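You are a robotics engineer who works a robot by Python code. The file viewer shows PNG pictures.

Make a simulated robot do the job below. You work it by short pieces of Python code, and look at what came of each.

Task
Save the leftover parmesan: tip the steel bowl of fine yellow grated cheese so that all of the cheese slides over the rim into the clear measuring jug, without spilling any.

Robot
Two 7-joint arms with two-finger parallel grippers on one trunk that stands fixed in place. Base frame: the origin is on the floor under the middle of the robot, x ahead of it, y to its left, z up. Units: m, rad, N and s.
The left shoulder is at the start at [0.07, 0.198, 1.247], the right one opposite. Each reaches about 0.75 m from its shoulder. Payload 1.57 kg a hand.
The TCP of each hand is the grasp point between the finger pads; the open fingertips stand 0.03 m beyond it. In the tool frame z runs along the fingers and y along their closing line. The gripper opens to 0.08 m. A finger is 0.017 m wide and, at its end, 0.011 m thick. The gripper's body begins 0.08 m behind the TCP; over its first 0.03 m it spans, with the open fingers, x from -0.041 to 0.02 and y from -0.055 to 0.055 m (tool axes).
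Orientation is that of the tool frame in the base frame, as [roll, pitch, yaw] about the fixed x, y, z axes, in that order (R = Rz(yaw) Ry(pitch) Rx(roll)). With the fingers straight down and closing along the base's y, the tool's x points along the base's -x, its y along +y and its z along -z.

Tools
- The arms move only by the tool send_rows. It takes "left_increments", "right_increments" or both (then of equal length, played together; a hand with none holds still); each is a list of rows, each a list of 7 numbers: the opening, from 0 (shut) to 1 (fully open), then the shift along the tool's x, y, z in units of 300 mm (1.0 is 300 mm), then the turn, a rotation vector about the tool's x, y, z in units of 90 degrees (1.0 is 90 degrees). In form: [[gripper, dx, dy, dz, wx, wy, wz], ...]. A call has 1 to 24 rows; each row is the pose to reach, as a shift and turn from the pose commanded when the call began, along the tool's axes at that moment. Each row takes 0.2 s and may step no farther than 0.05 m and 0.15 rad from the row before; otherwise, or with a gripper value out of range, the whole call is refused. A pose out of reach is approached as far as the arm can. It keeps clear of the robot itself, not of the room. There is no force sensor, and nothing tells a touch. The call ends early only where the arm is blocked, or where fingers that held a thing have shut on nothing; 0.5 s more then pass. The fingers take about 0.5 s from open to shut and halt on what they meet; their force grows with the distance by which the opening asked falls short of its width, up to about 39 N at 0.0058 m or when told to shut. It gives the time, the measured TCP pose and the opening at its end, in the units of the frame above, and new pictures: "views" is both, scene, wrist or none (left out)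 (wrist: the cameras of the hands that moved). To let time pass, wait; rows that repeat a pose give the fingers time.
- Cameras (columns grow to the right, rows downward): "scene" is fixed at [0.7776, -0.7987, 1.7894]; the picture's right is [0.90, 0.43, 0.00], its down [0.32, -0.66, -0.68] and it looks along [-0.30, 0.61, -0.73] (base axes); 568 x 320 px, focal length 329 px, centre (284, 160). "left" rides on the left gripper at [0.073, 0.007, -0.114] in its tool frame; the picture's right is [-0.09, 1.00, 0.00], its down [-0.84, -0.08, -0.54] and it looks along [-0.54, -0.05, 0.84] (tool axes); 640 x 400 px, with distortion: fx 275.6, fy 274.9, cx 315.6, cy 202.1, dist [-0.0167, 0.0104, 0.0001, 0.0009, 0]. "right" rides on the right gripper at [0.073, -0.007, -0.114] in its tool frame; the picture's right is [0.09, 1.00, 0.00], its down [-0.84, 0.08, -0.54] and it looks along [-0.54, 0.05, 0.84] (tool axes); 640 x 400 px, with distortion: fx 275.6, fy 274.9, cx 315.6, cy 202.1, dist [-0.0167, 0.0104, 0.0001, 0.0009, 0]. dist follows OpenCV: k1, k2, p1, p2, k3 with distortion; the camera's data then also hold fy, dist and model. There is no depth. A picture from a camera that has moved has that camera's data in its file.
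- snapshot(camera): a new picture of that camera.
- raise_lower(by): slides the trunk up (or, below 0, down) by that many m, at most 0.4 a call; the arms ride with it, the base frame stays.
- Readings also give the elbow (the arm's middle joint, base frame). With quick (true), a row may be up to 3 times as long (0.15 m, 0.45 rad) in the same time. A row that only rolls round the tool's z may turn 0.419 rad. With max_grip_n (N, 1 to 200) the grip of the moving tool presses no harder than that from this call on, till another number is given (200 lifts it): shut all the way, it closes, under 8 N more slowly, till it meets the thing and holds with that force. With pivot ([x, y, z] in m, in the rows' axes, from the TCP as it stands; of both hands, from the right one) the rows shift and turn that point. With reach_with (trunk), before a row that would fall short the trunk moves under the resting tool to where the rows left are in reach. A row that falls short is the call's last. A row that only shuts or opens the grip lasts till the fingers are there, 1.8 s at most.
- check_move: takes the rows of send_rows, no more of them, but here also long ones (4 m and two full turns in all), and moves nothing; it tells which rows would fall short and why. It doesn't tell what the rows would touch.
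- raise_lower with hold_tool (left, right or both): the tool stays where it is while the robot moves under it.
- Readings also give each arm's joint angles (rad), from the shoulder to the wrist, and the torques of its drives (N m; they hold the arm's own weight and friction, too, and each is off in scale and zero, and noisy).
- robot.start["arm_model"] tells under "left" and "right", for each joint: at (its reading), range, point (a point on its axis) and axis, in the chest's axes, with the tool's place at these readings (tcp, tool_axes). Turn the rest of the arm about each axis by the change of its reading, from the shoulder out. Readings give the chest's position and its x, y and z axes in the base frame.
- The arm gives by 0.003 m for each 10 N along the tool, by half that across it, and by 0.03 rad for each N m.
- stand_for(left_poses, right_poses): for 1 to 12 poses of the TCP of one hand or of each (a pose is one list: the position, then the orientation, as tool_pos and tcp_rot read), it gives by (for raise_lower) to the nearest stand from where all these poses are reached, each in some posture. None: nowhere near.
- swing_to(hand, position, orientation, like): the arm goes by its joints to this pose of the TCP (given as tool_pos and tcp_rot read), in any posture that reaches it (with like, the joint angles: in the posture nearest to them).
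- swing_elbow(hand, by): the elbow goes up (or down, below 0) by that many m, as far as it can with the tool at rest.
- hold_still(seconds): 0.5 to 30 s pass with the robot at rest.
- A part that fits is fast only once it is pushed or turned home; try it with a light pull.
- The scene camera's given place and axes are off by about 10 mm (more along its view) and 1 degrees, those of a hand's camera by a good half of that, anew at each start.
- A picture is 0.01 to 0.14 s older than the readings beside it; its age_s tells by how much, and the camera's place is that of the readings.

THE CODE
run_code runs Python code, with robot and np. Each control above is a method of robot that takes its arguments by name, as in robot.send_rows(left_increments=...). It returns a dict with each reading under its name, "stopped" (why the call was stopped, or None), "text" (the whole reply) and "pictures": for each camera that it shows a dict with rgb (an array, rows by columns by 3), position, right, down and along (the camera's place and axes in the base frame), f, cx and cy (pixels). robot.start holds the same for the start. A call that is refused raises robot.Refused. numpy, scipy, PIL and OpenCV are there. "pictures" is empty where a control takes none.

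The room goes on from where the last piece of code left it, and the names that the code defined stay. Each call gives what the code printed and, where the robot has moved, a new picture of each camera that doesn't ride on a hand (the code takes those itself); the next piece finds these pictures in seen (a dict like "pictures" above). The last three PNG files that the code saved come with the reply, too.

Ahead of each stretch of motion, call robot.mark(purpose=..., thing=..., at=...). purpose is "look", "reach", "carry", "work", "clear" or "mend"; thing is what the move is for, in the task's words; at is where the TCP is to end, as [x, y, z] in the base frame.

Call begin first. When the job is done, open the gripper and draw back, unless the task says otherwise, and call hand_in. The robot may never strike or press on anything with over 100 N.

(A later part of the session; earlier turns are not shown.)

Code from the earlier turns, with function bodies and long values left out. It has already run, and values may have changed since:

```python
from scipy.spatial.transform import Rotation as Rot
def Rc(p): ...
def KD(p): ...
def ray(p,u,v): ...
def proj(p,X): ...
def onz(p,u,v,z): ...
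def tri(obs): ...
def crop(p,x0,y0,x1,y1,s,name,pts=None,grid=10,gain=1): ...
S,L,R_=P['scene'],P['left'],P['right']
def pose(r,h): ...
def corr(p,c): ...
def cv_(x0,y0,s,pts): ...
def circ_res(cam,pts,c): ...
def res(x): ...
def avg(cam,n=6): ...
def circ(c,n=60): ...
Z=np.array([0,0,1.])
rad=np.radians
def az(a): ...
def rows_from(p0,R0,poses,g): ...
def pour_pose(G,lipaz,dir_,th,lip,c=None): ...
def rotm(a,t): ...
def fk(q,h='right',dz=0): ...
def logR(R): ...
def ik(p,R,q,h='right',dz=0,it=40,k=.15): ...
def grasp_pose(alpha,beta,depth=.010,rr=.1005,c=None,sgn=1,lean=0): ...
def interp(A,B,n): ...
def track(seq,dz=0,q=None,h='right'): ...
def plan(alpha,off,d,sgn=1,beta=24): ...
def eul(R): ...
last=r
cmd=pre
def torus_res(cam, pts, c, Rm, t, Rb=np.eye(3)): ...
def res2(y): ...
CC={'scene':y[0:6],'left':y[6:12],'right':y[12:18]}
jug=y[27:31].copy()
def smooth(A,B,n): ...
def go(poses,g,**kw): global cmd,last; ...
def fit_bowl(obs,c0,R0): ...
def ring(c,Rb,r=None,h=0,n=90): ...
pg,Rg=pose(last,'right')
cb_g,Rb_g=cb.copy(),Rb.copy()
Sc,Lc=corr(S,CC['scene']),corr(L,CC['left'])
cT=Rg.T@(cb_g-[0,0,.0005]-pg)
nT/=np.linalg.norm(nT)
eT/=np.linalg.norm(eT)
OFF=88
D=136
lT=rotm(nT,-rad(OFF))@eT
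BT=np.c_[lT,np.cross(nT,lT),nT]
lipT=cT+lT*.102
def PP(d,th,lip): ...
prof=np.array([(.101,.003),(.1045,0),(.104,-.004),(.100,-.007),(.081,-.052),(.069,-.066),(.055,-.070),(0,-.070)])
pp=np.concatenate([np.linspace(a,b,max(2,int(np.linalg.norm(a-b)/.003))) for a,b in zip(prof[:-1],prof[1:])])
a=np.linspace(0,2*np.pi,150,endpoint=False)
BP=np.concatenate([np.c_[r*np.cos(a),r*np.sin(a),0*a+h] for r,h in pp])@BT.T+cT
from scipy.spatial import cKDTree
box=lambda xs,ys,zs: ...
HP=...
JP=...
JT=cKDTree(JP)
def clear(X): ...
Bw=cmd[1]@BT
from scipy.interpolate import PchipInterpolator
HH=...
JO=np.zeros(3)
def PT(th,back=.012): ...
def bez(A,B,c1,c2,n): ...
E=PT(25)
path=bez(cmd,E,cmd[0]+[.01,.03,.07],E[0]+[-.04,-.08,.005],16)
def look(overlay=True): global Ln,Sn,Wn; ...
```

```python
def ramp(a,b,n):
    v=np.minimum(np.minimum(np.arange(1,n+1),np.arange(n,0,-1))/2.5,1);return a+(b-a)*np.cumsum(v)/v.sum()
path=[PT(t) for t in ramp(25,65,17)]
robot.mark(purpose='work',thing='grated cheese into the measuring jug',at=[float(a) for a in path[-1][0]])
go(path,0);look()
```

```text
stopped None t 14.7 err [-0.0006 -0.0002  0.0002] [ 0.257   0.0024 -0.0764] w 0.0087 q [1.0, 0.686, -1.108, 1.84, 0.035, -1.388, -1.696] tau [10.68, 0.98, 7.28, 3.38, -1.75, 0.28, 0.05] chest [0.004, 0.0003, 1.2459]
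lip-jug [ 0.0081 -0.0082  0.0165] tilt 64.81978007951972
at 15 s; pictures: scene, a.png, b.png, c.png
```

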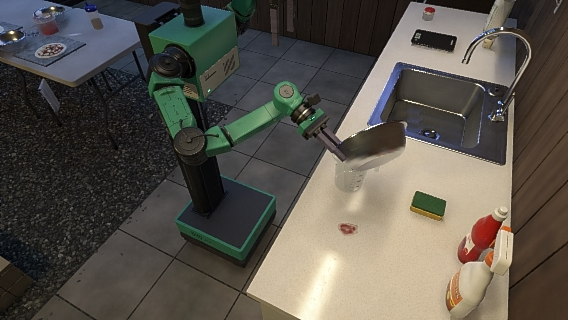

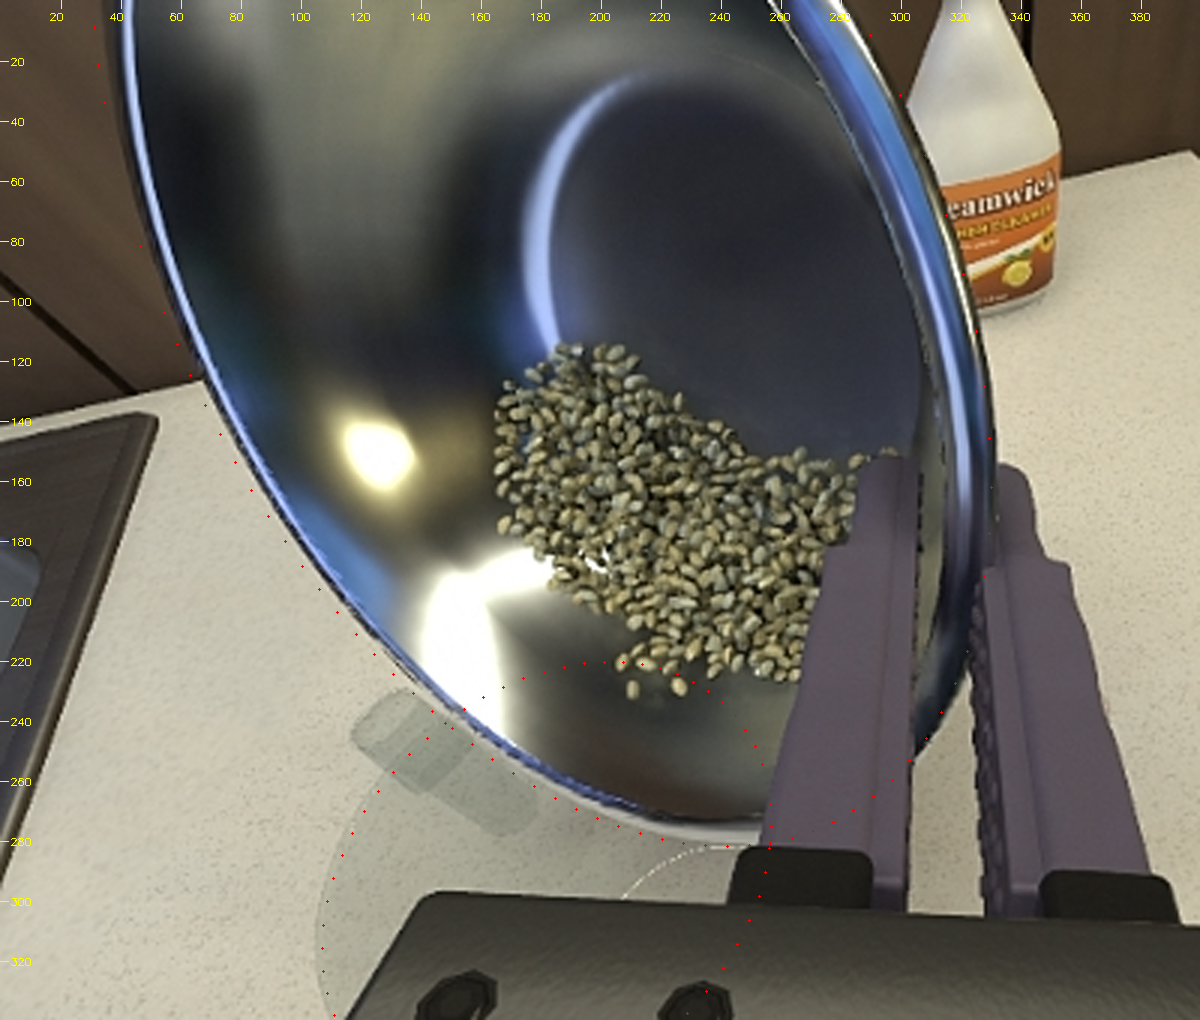

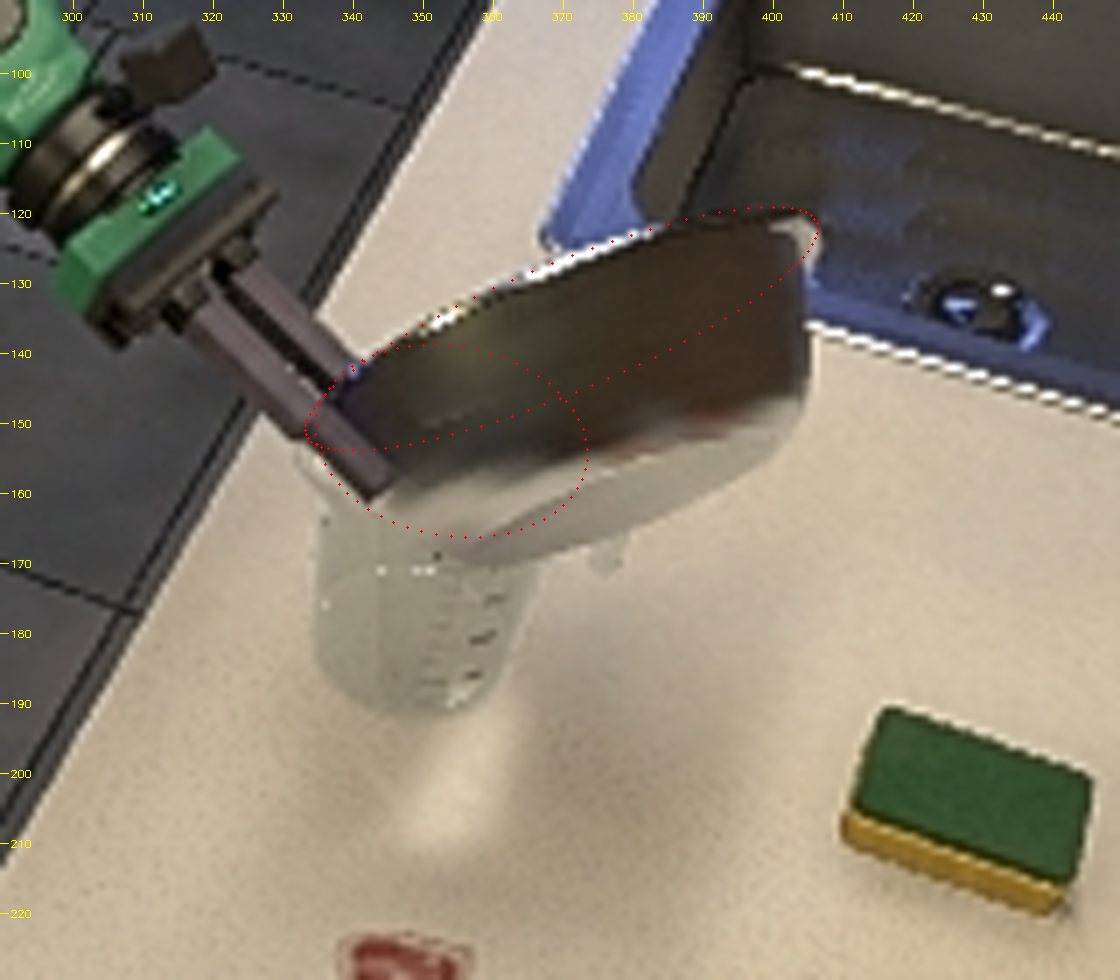

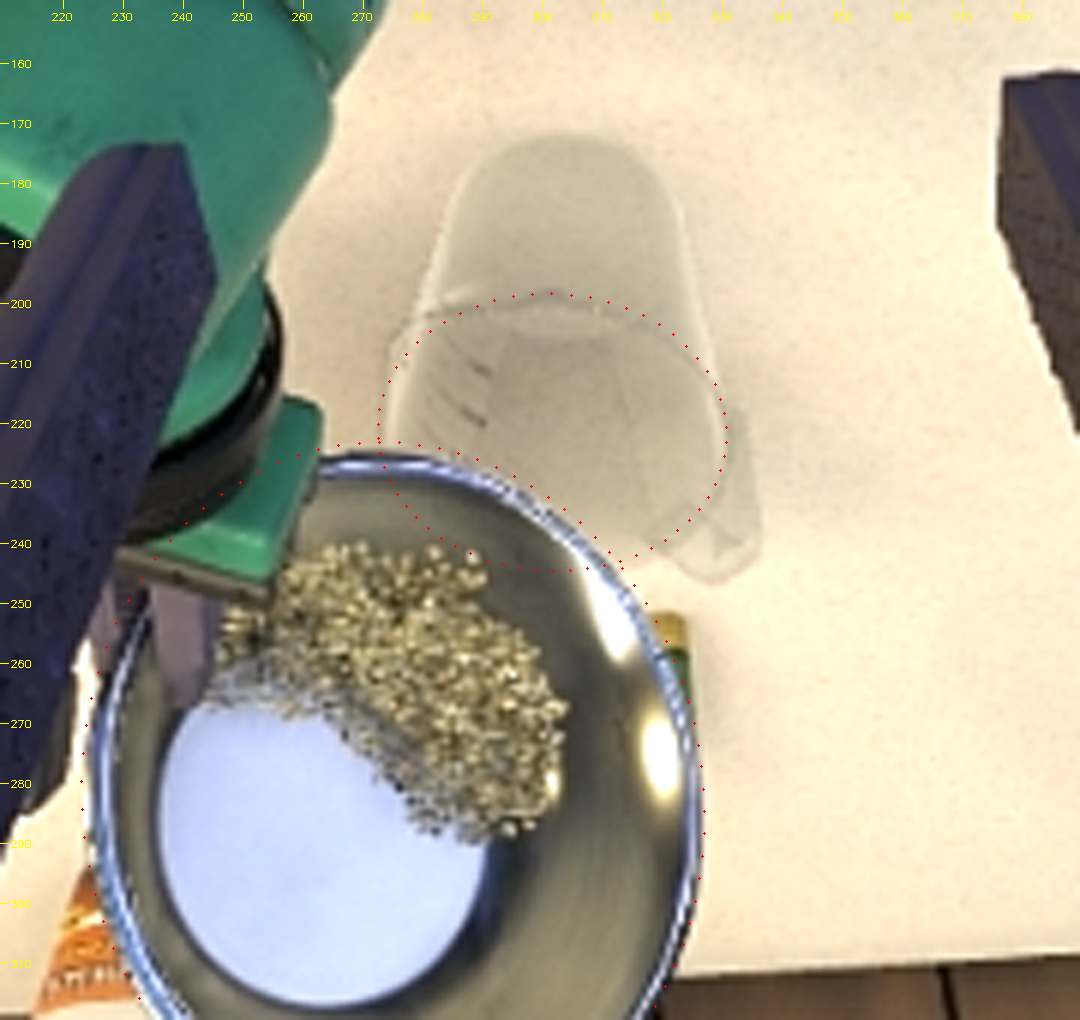

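```python
bk=lambda t:float(np.interp(t,[65,85],[.012,.008]))
path=[PT(t,bk(t)) for t in ramp(65,85,16)]
print(min(clear(X)[0] for X in path))
robot.mark(purpose='work',thing='grated cheese into the measuring jug',at=[float(a) for a in path[-1][0]])
go(path,0);look()
```

```text
0.012410311275051617
stopped None t 18.4 err [ 0.0011  0.0001 -0.0008] [ 0.2422  0.0319 -0.0681] w 0.0087 q [0.939, 0.677, -1.295, 1.834, -0.424, -1.408, -1.587] tau [9.9, 0.0, 7.27, 3.37, -1.67, -0.05, 0.1] chest [0.0038, 0.0003, 1.2459]
lip-jug [ 0.0069 -0.0051  0.0006] tilt 84.80876068435161
at 19 s; pictures: scene, a.png, b.png, c.png
```

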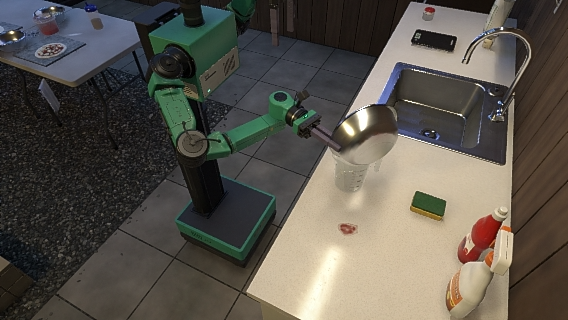

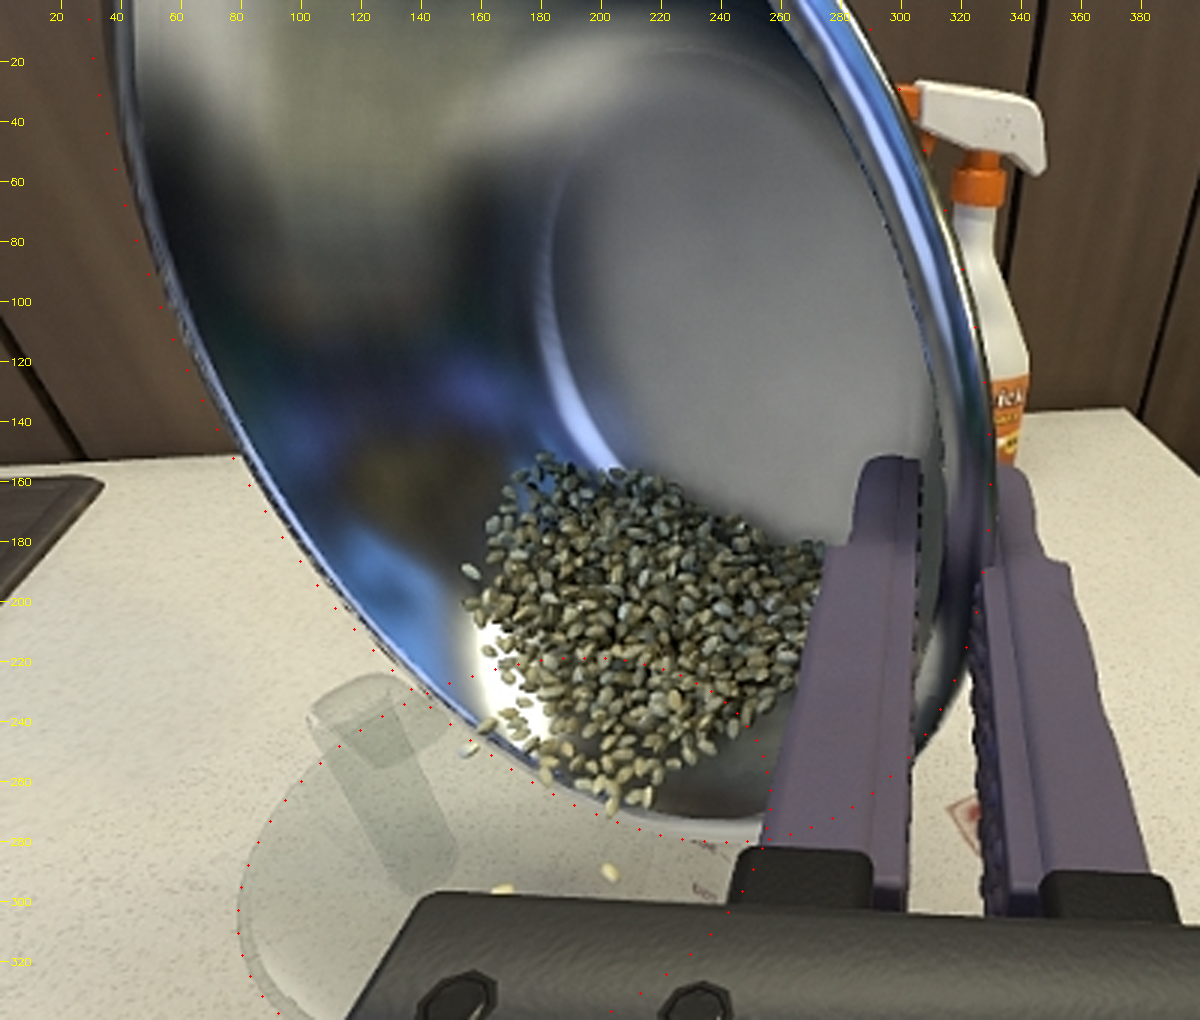

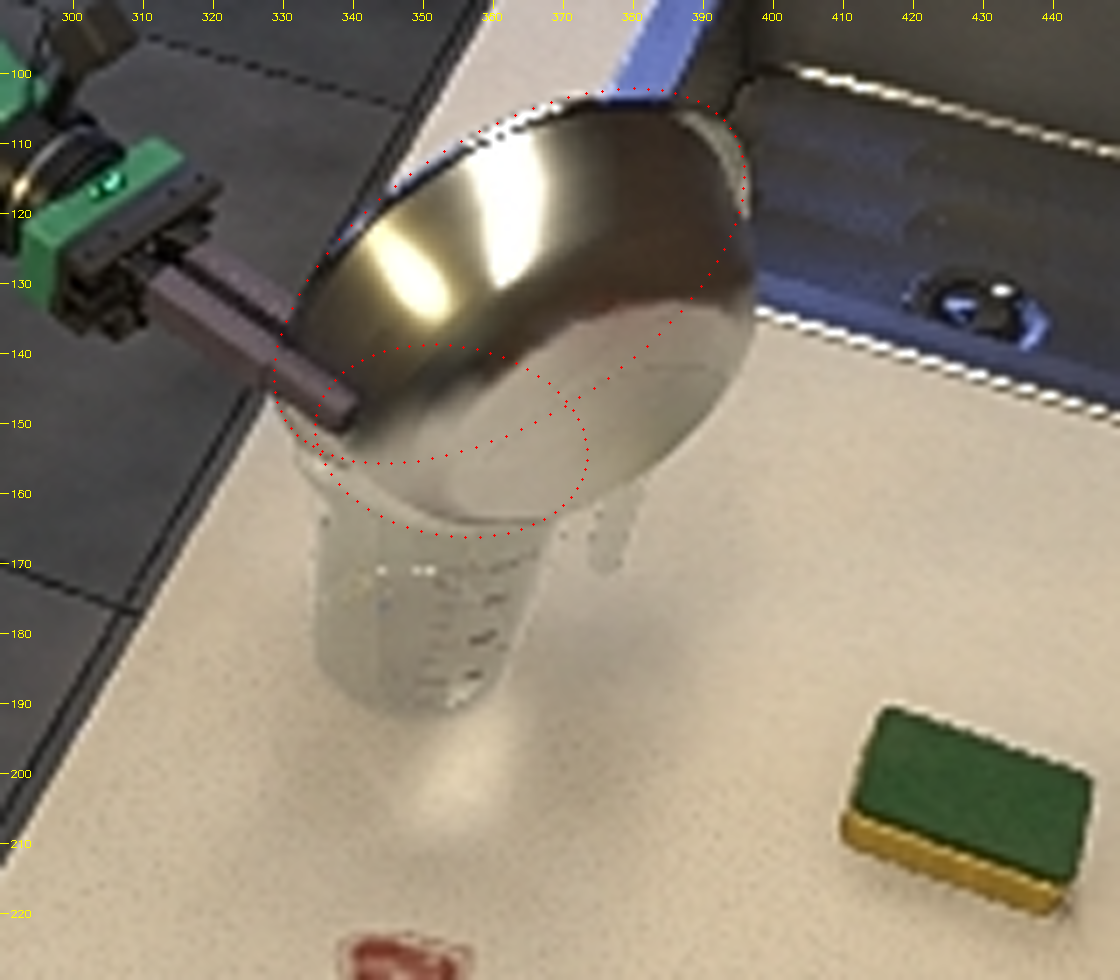

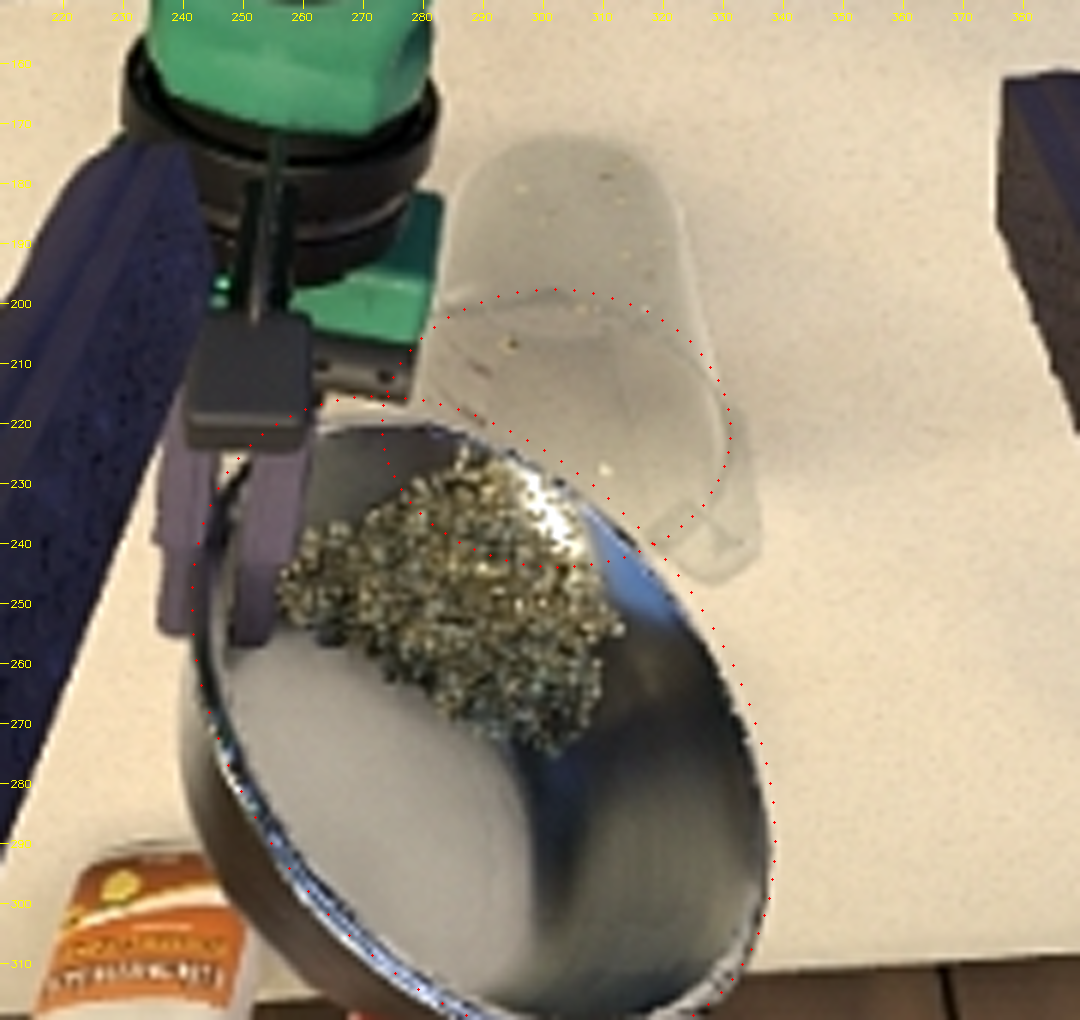

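```python
bk=lambda t:float(np.interp(t,[65,85,90,105,125],[.012,.008,.006,.006,.006]))
path=[PT(t,bk(t)) for t in ramp(85,95,20)]
print(min(clear(X)[0] for X in path[::4]))
robot.mark(purpose='work',thing='grated cheese into the measuring jug',at=[float(a) for a in path[-1][0]])
go(path,0);look(False)
```

```text
0.011787014018405189
stopped None t 22.7 err [0.0008 0.0002 0.0007] [0.1509 0.1881 0.0089] w 0.0087 q [0.923, 0.663, -1.379, 1.794, -0.634, -1.436, -1.55] tau [9.49, -0.13, 7.03, 3.67, -1.49, -0.16, 0.09] chest [0.0038, 0.0003, 1.2459]
lip-jug [ 0.0048 -0.0037 -0.    ] tilt 94.75986155827204
at 23 s; pictures: scene, a.png, b.png, c.png
```

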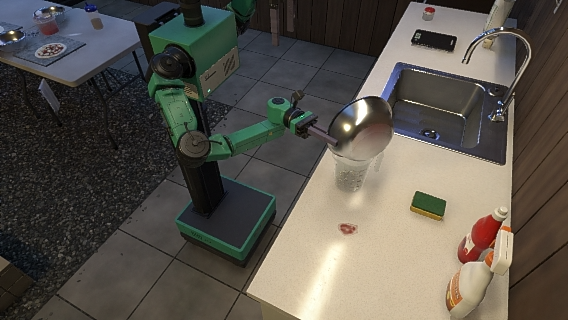

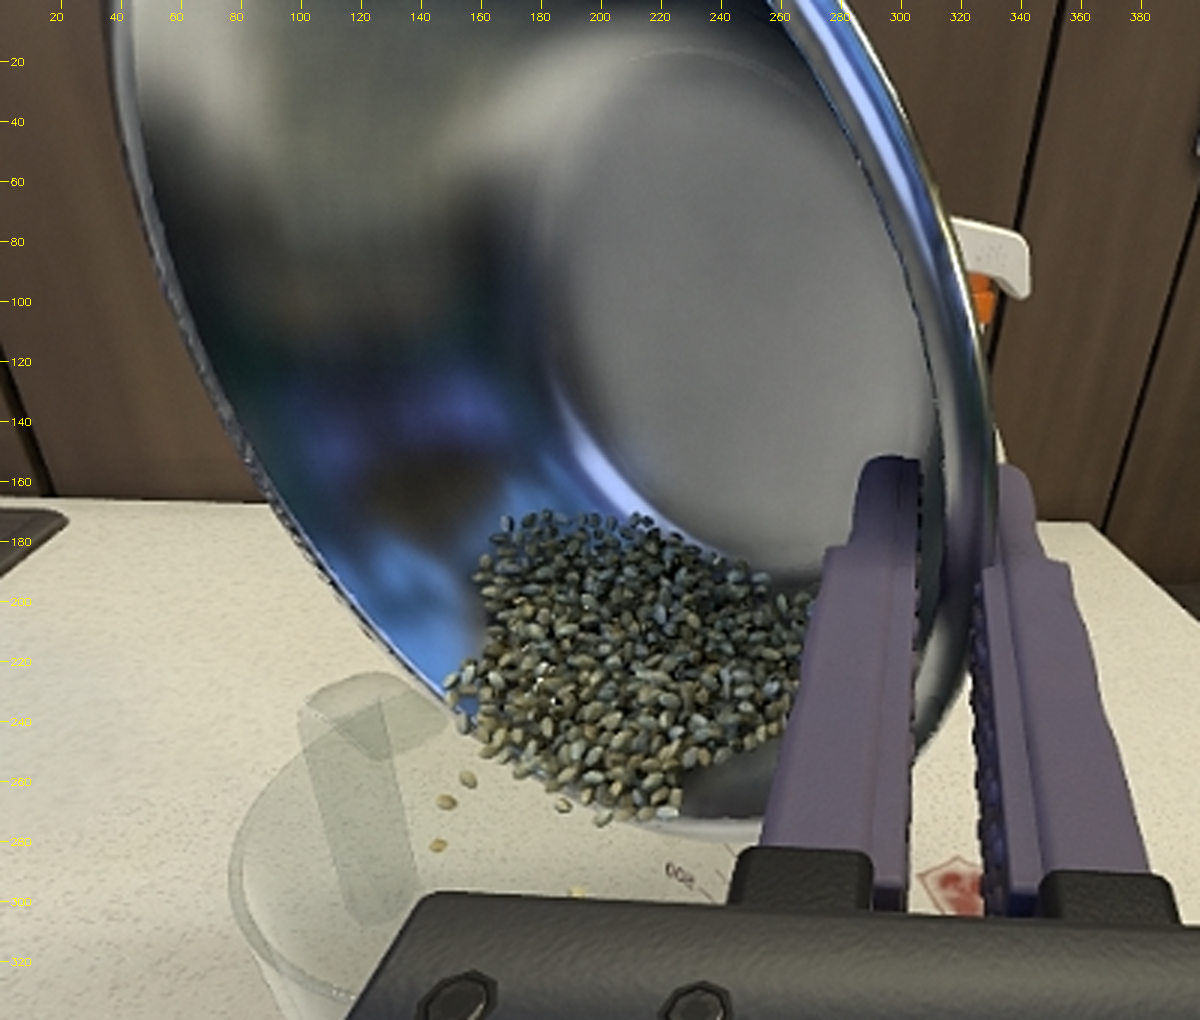

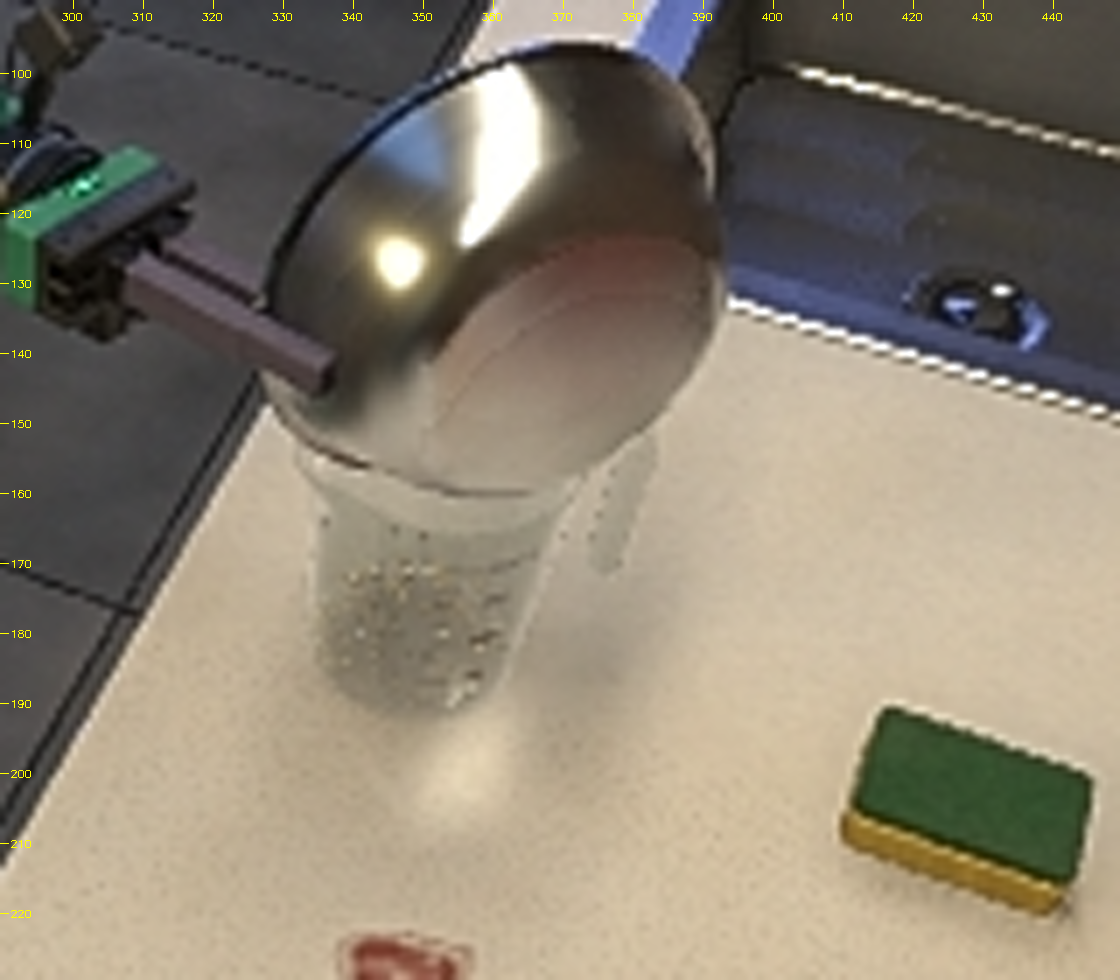

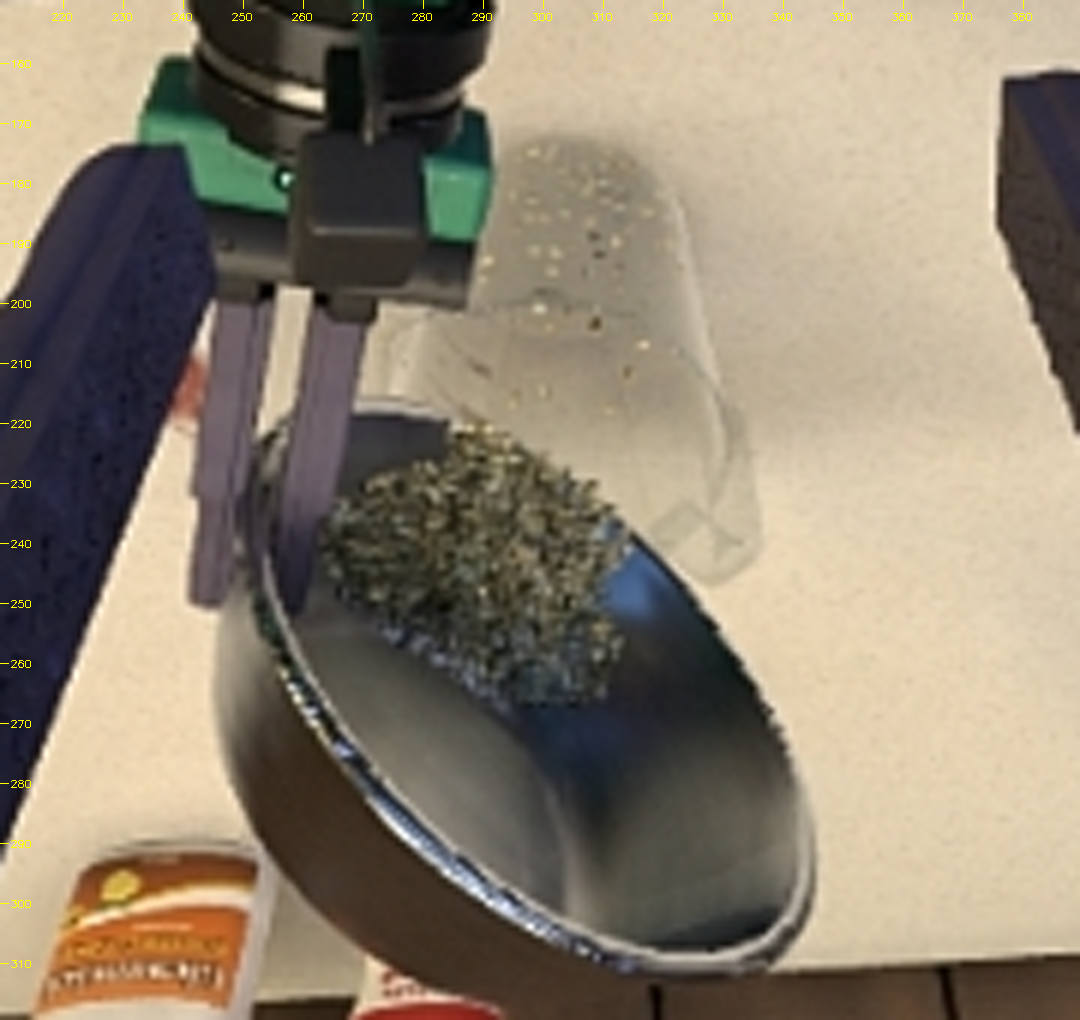

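```python
def onwall(cam,u,v):
    p,R=pose(last,'right');c=p+R@cT;Rb=R@BT;d=ray(cam,u,v)
    s=np.arange(.1,.8,.0005);X=cam['position']+np.outer(s,d);Y=(X-c)@Rb
    ins=(np.hypot(Y[:,0],Y[:,1])<np.interp(Y[:,2],[-.068,-.062,-.05,0,.03],[.055,.067,.078,.098,.11]))&(Y[:,2]>-.068)
    i=np.nonzero(ins)[0][-1];w=X[i]-jug[:3];return np.round([w@az(D),w@az(D-90),w[2]],3)
for uv in [(148,227),(227,270),(158,190),(168,172),(268,235),(270,200)]: print('W',uv,onwall(Wn,*uv))
for uv in [(263,240),(314,257),(314,240),(284,220),(311,266),(270,228)]: print('L',uv,onwall(Ln,*uv))
look(False)
```

```text
W (148, 227) [-0.008  0.041  0.014]
W (227, 270) [-0.006 -0.039  0.013]
W (158, 190) [-0.03   0.054  0.035]
W (168, 172) [-0.043  0.057  0.047]
W (268, 235) [-0.03  -0.056  0.038]
W (270, 200) [-0.06  -0.037  0.047]
L (263, 240) [-0.05  -0.054  0.049]
L (314, 257) [-0.032  0.056  0.039]
L (314, 240) [-0.011  0.04   0.016]
L (284, 220) [-0.009 -0.038  0.014]
L (311, 266) [-0.046  0.06   0.051]
L (270, 228) [-0.027 -0.056  0.036]
lip-jug [ 0.0048 -0.0037 -0.    ] tilt 94.75986155827204
at 25 s; pictures: a.png, b.png, c.png
```

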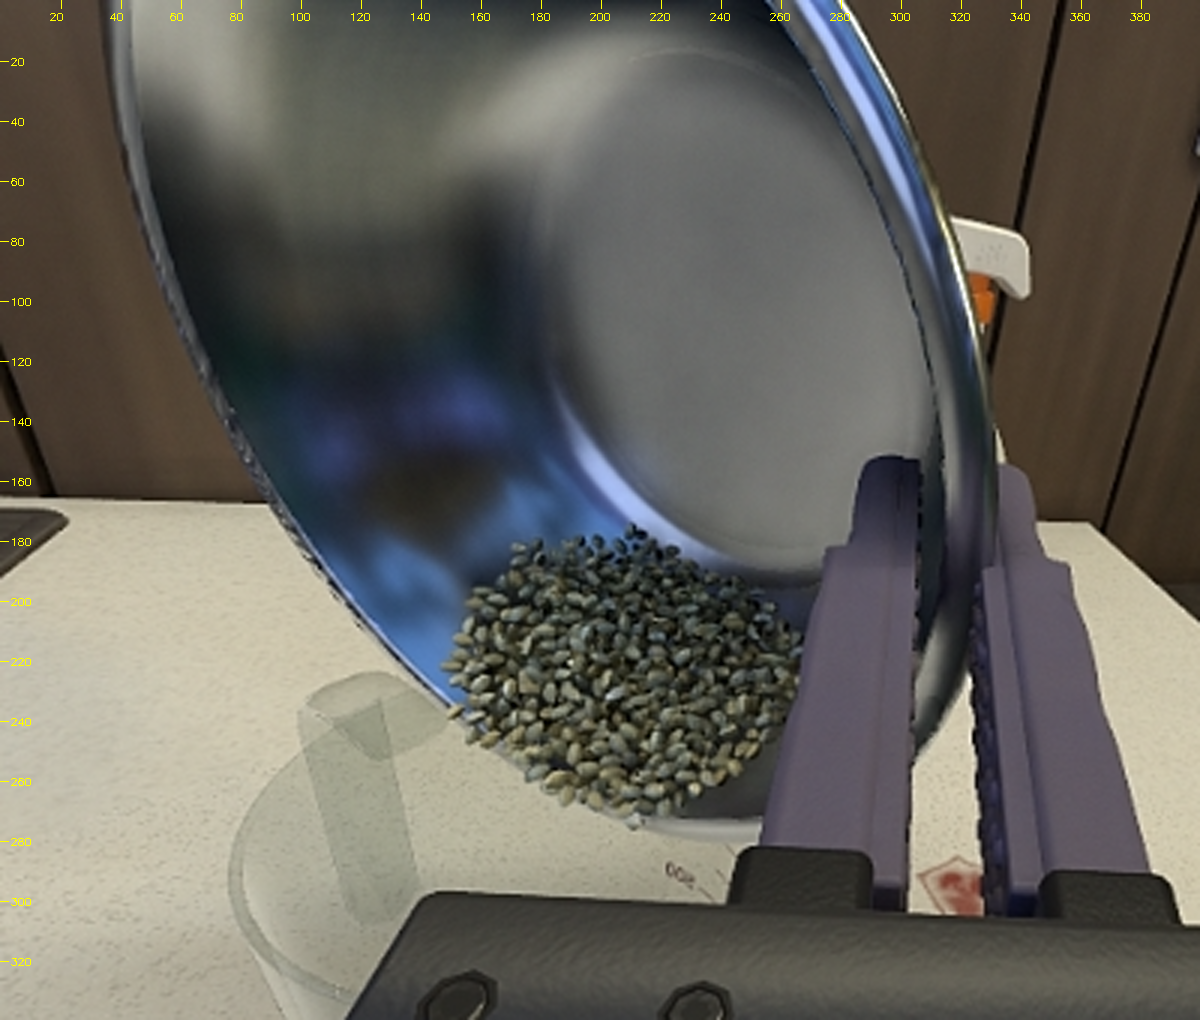

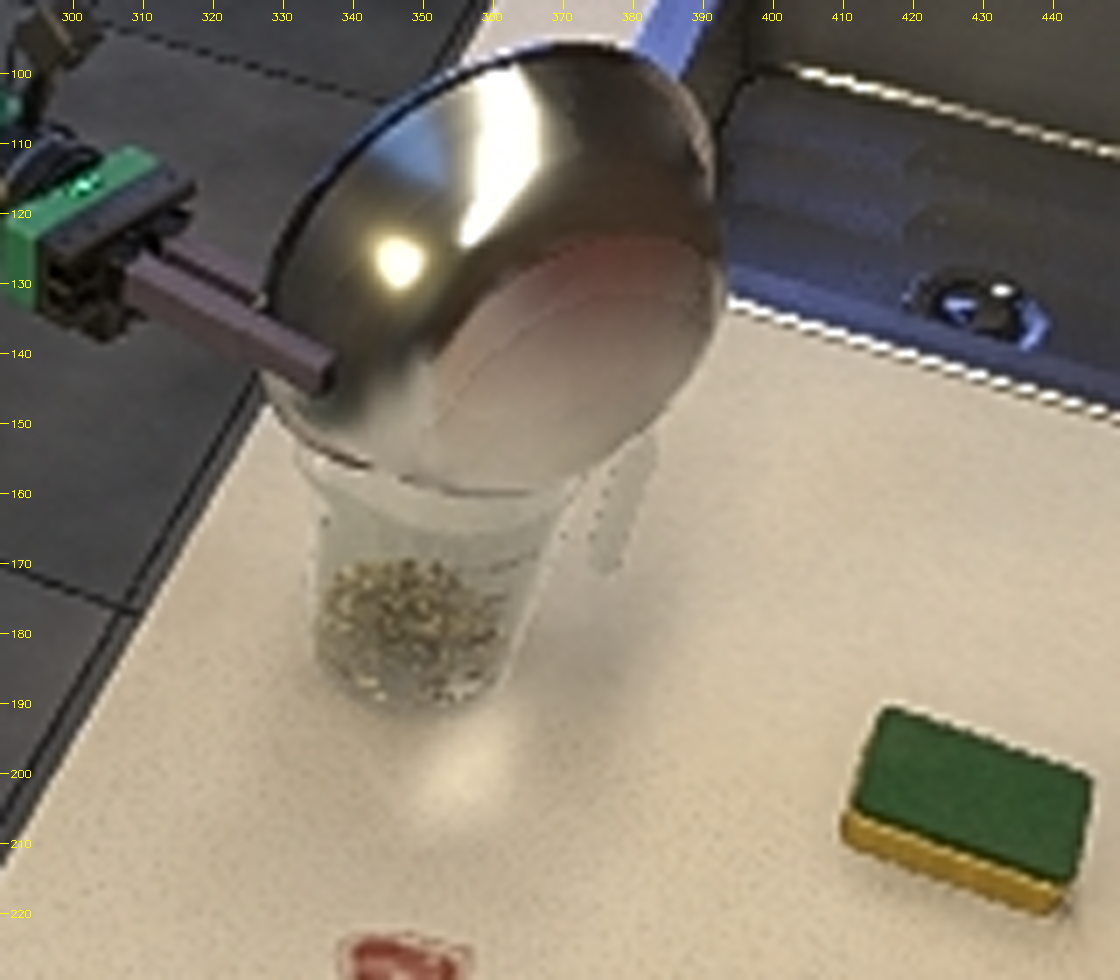

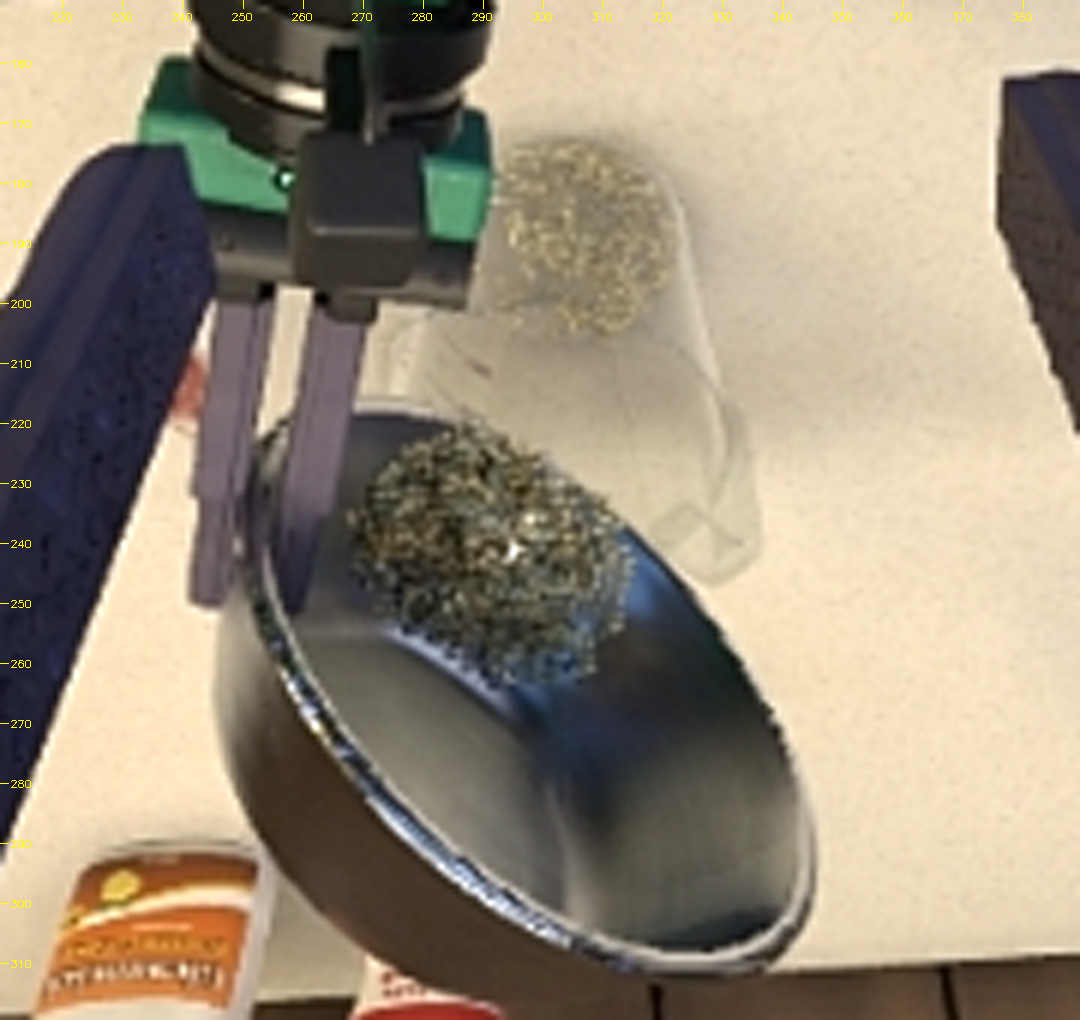

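```python
path=[PT(t,bk(t)) for t in ramp(95,102,24)]
robot.mark(purpose='work',thing='grated cheese into the measuring jug',at=[float(a) for a in path[-1][0]])
go(path,0);look(False)
```

```text
stopped None t 30.3 err [ 0.0004 -0.0013 -0.    ] [ 0.1786  0.0132 -0.0283] w 0.0087 q [0.916, 0.649, -1.435, 1.744, -0.777, -1.456, -1.518] tau [9.73, -0.2, 6.88, 3.64, -1.28, -0.23, 0.09] chest [0.0037, -0.0015, 1.2455]
lip-jug [ 0.0047 -0.0052 -0.0008] tilt 101.86634662031562
at 30 s; pictures: scene, a.png, b.png, c.png
```

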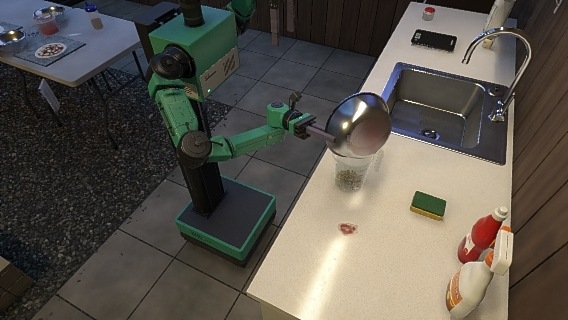

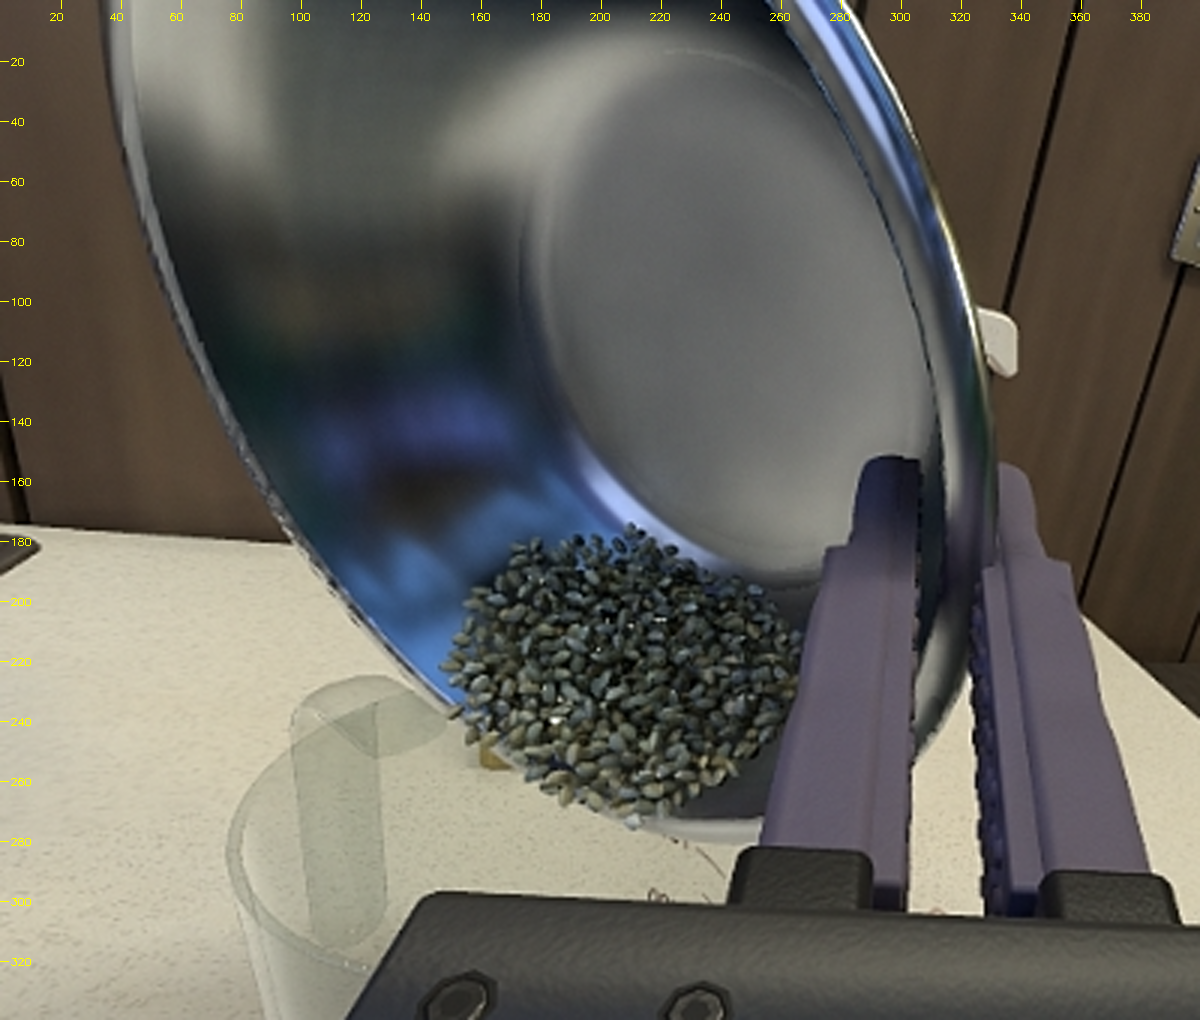

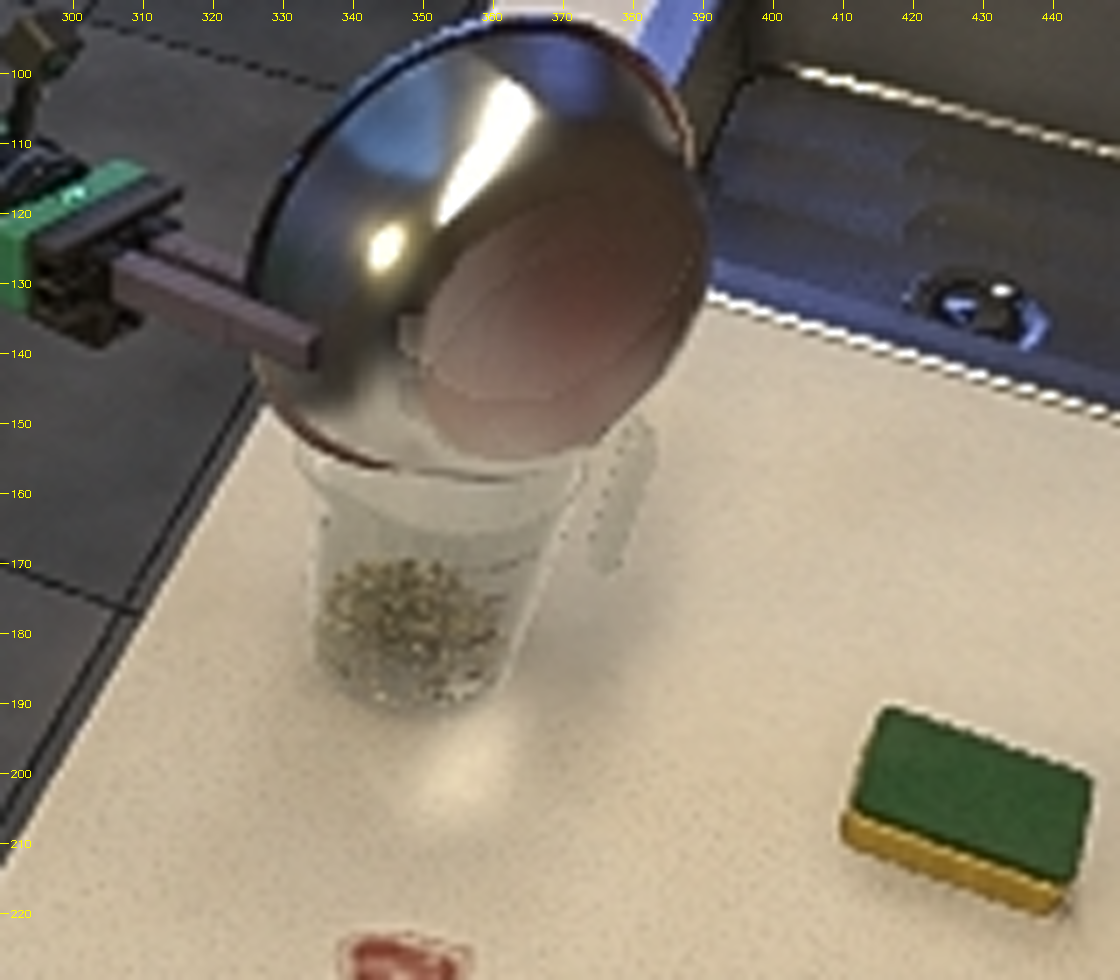

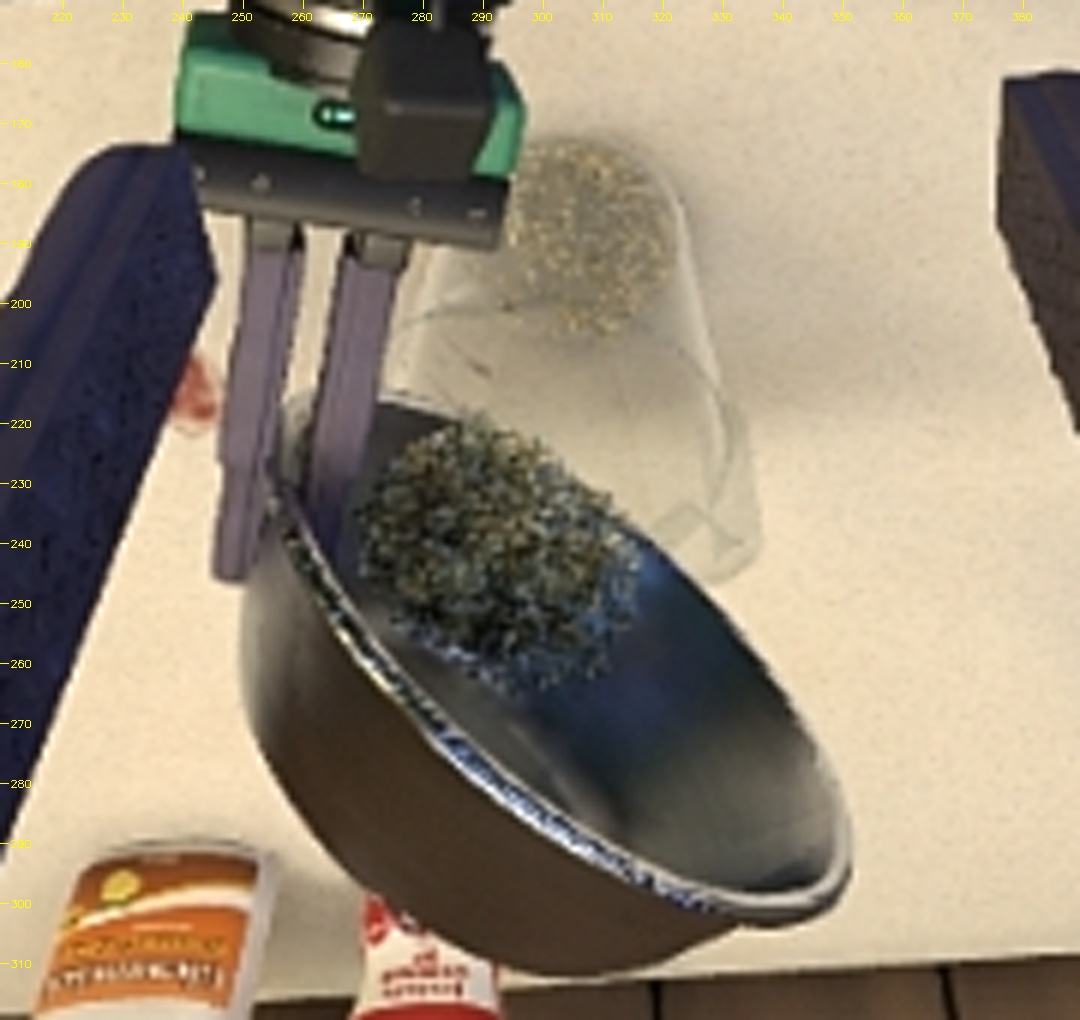

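```python
def PT2(t):
    X=PT(t,bk(t));return X[0]+Z*np.interp(t,[102,105],[0,-.003]),X[1]
path=[PT2(t) for t in ramp(102,111,20)]
print(min(clear(X)[0] for X in path[::4]))
robot.mark(purpose='work',thing='grated cheese into the measuring jug',at=[float(a) for a in path[-1][0]])
go(path,0);look(False)
```

```text
0.009178945591305047
stopped None t 34.7 err [-0.001  -0.0002  0.    ] [-0.15    0.1631 -0.1424] w 0.0087 q [0.911, 0.628, -1.503, 1.665, -0.941, -1.484, -1.487] tau [9.52, 0.2, 6.39, 4.02, -1.07, -0.21, 0.05] chest [0.0037, -0.0014, 1.2455]
lip-jug [ 0.0032 -0.0048 -0.0033] tilt 110.9869878756382
at 35 s; pictures: scene, a.png, b.png, c.png
```

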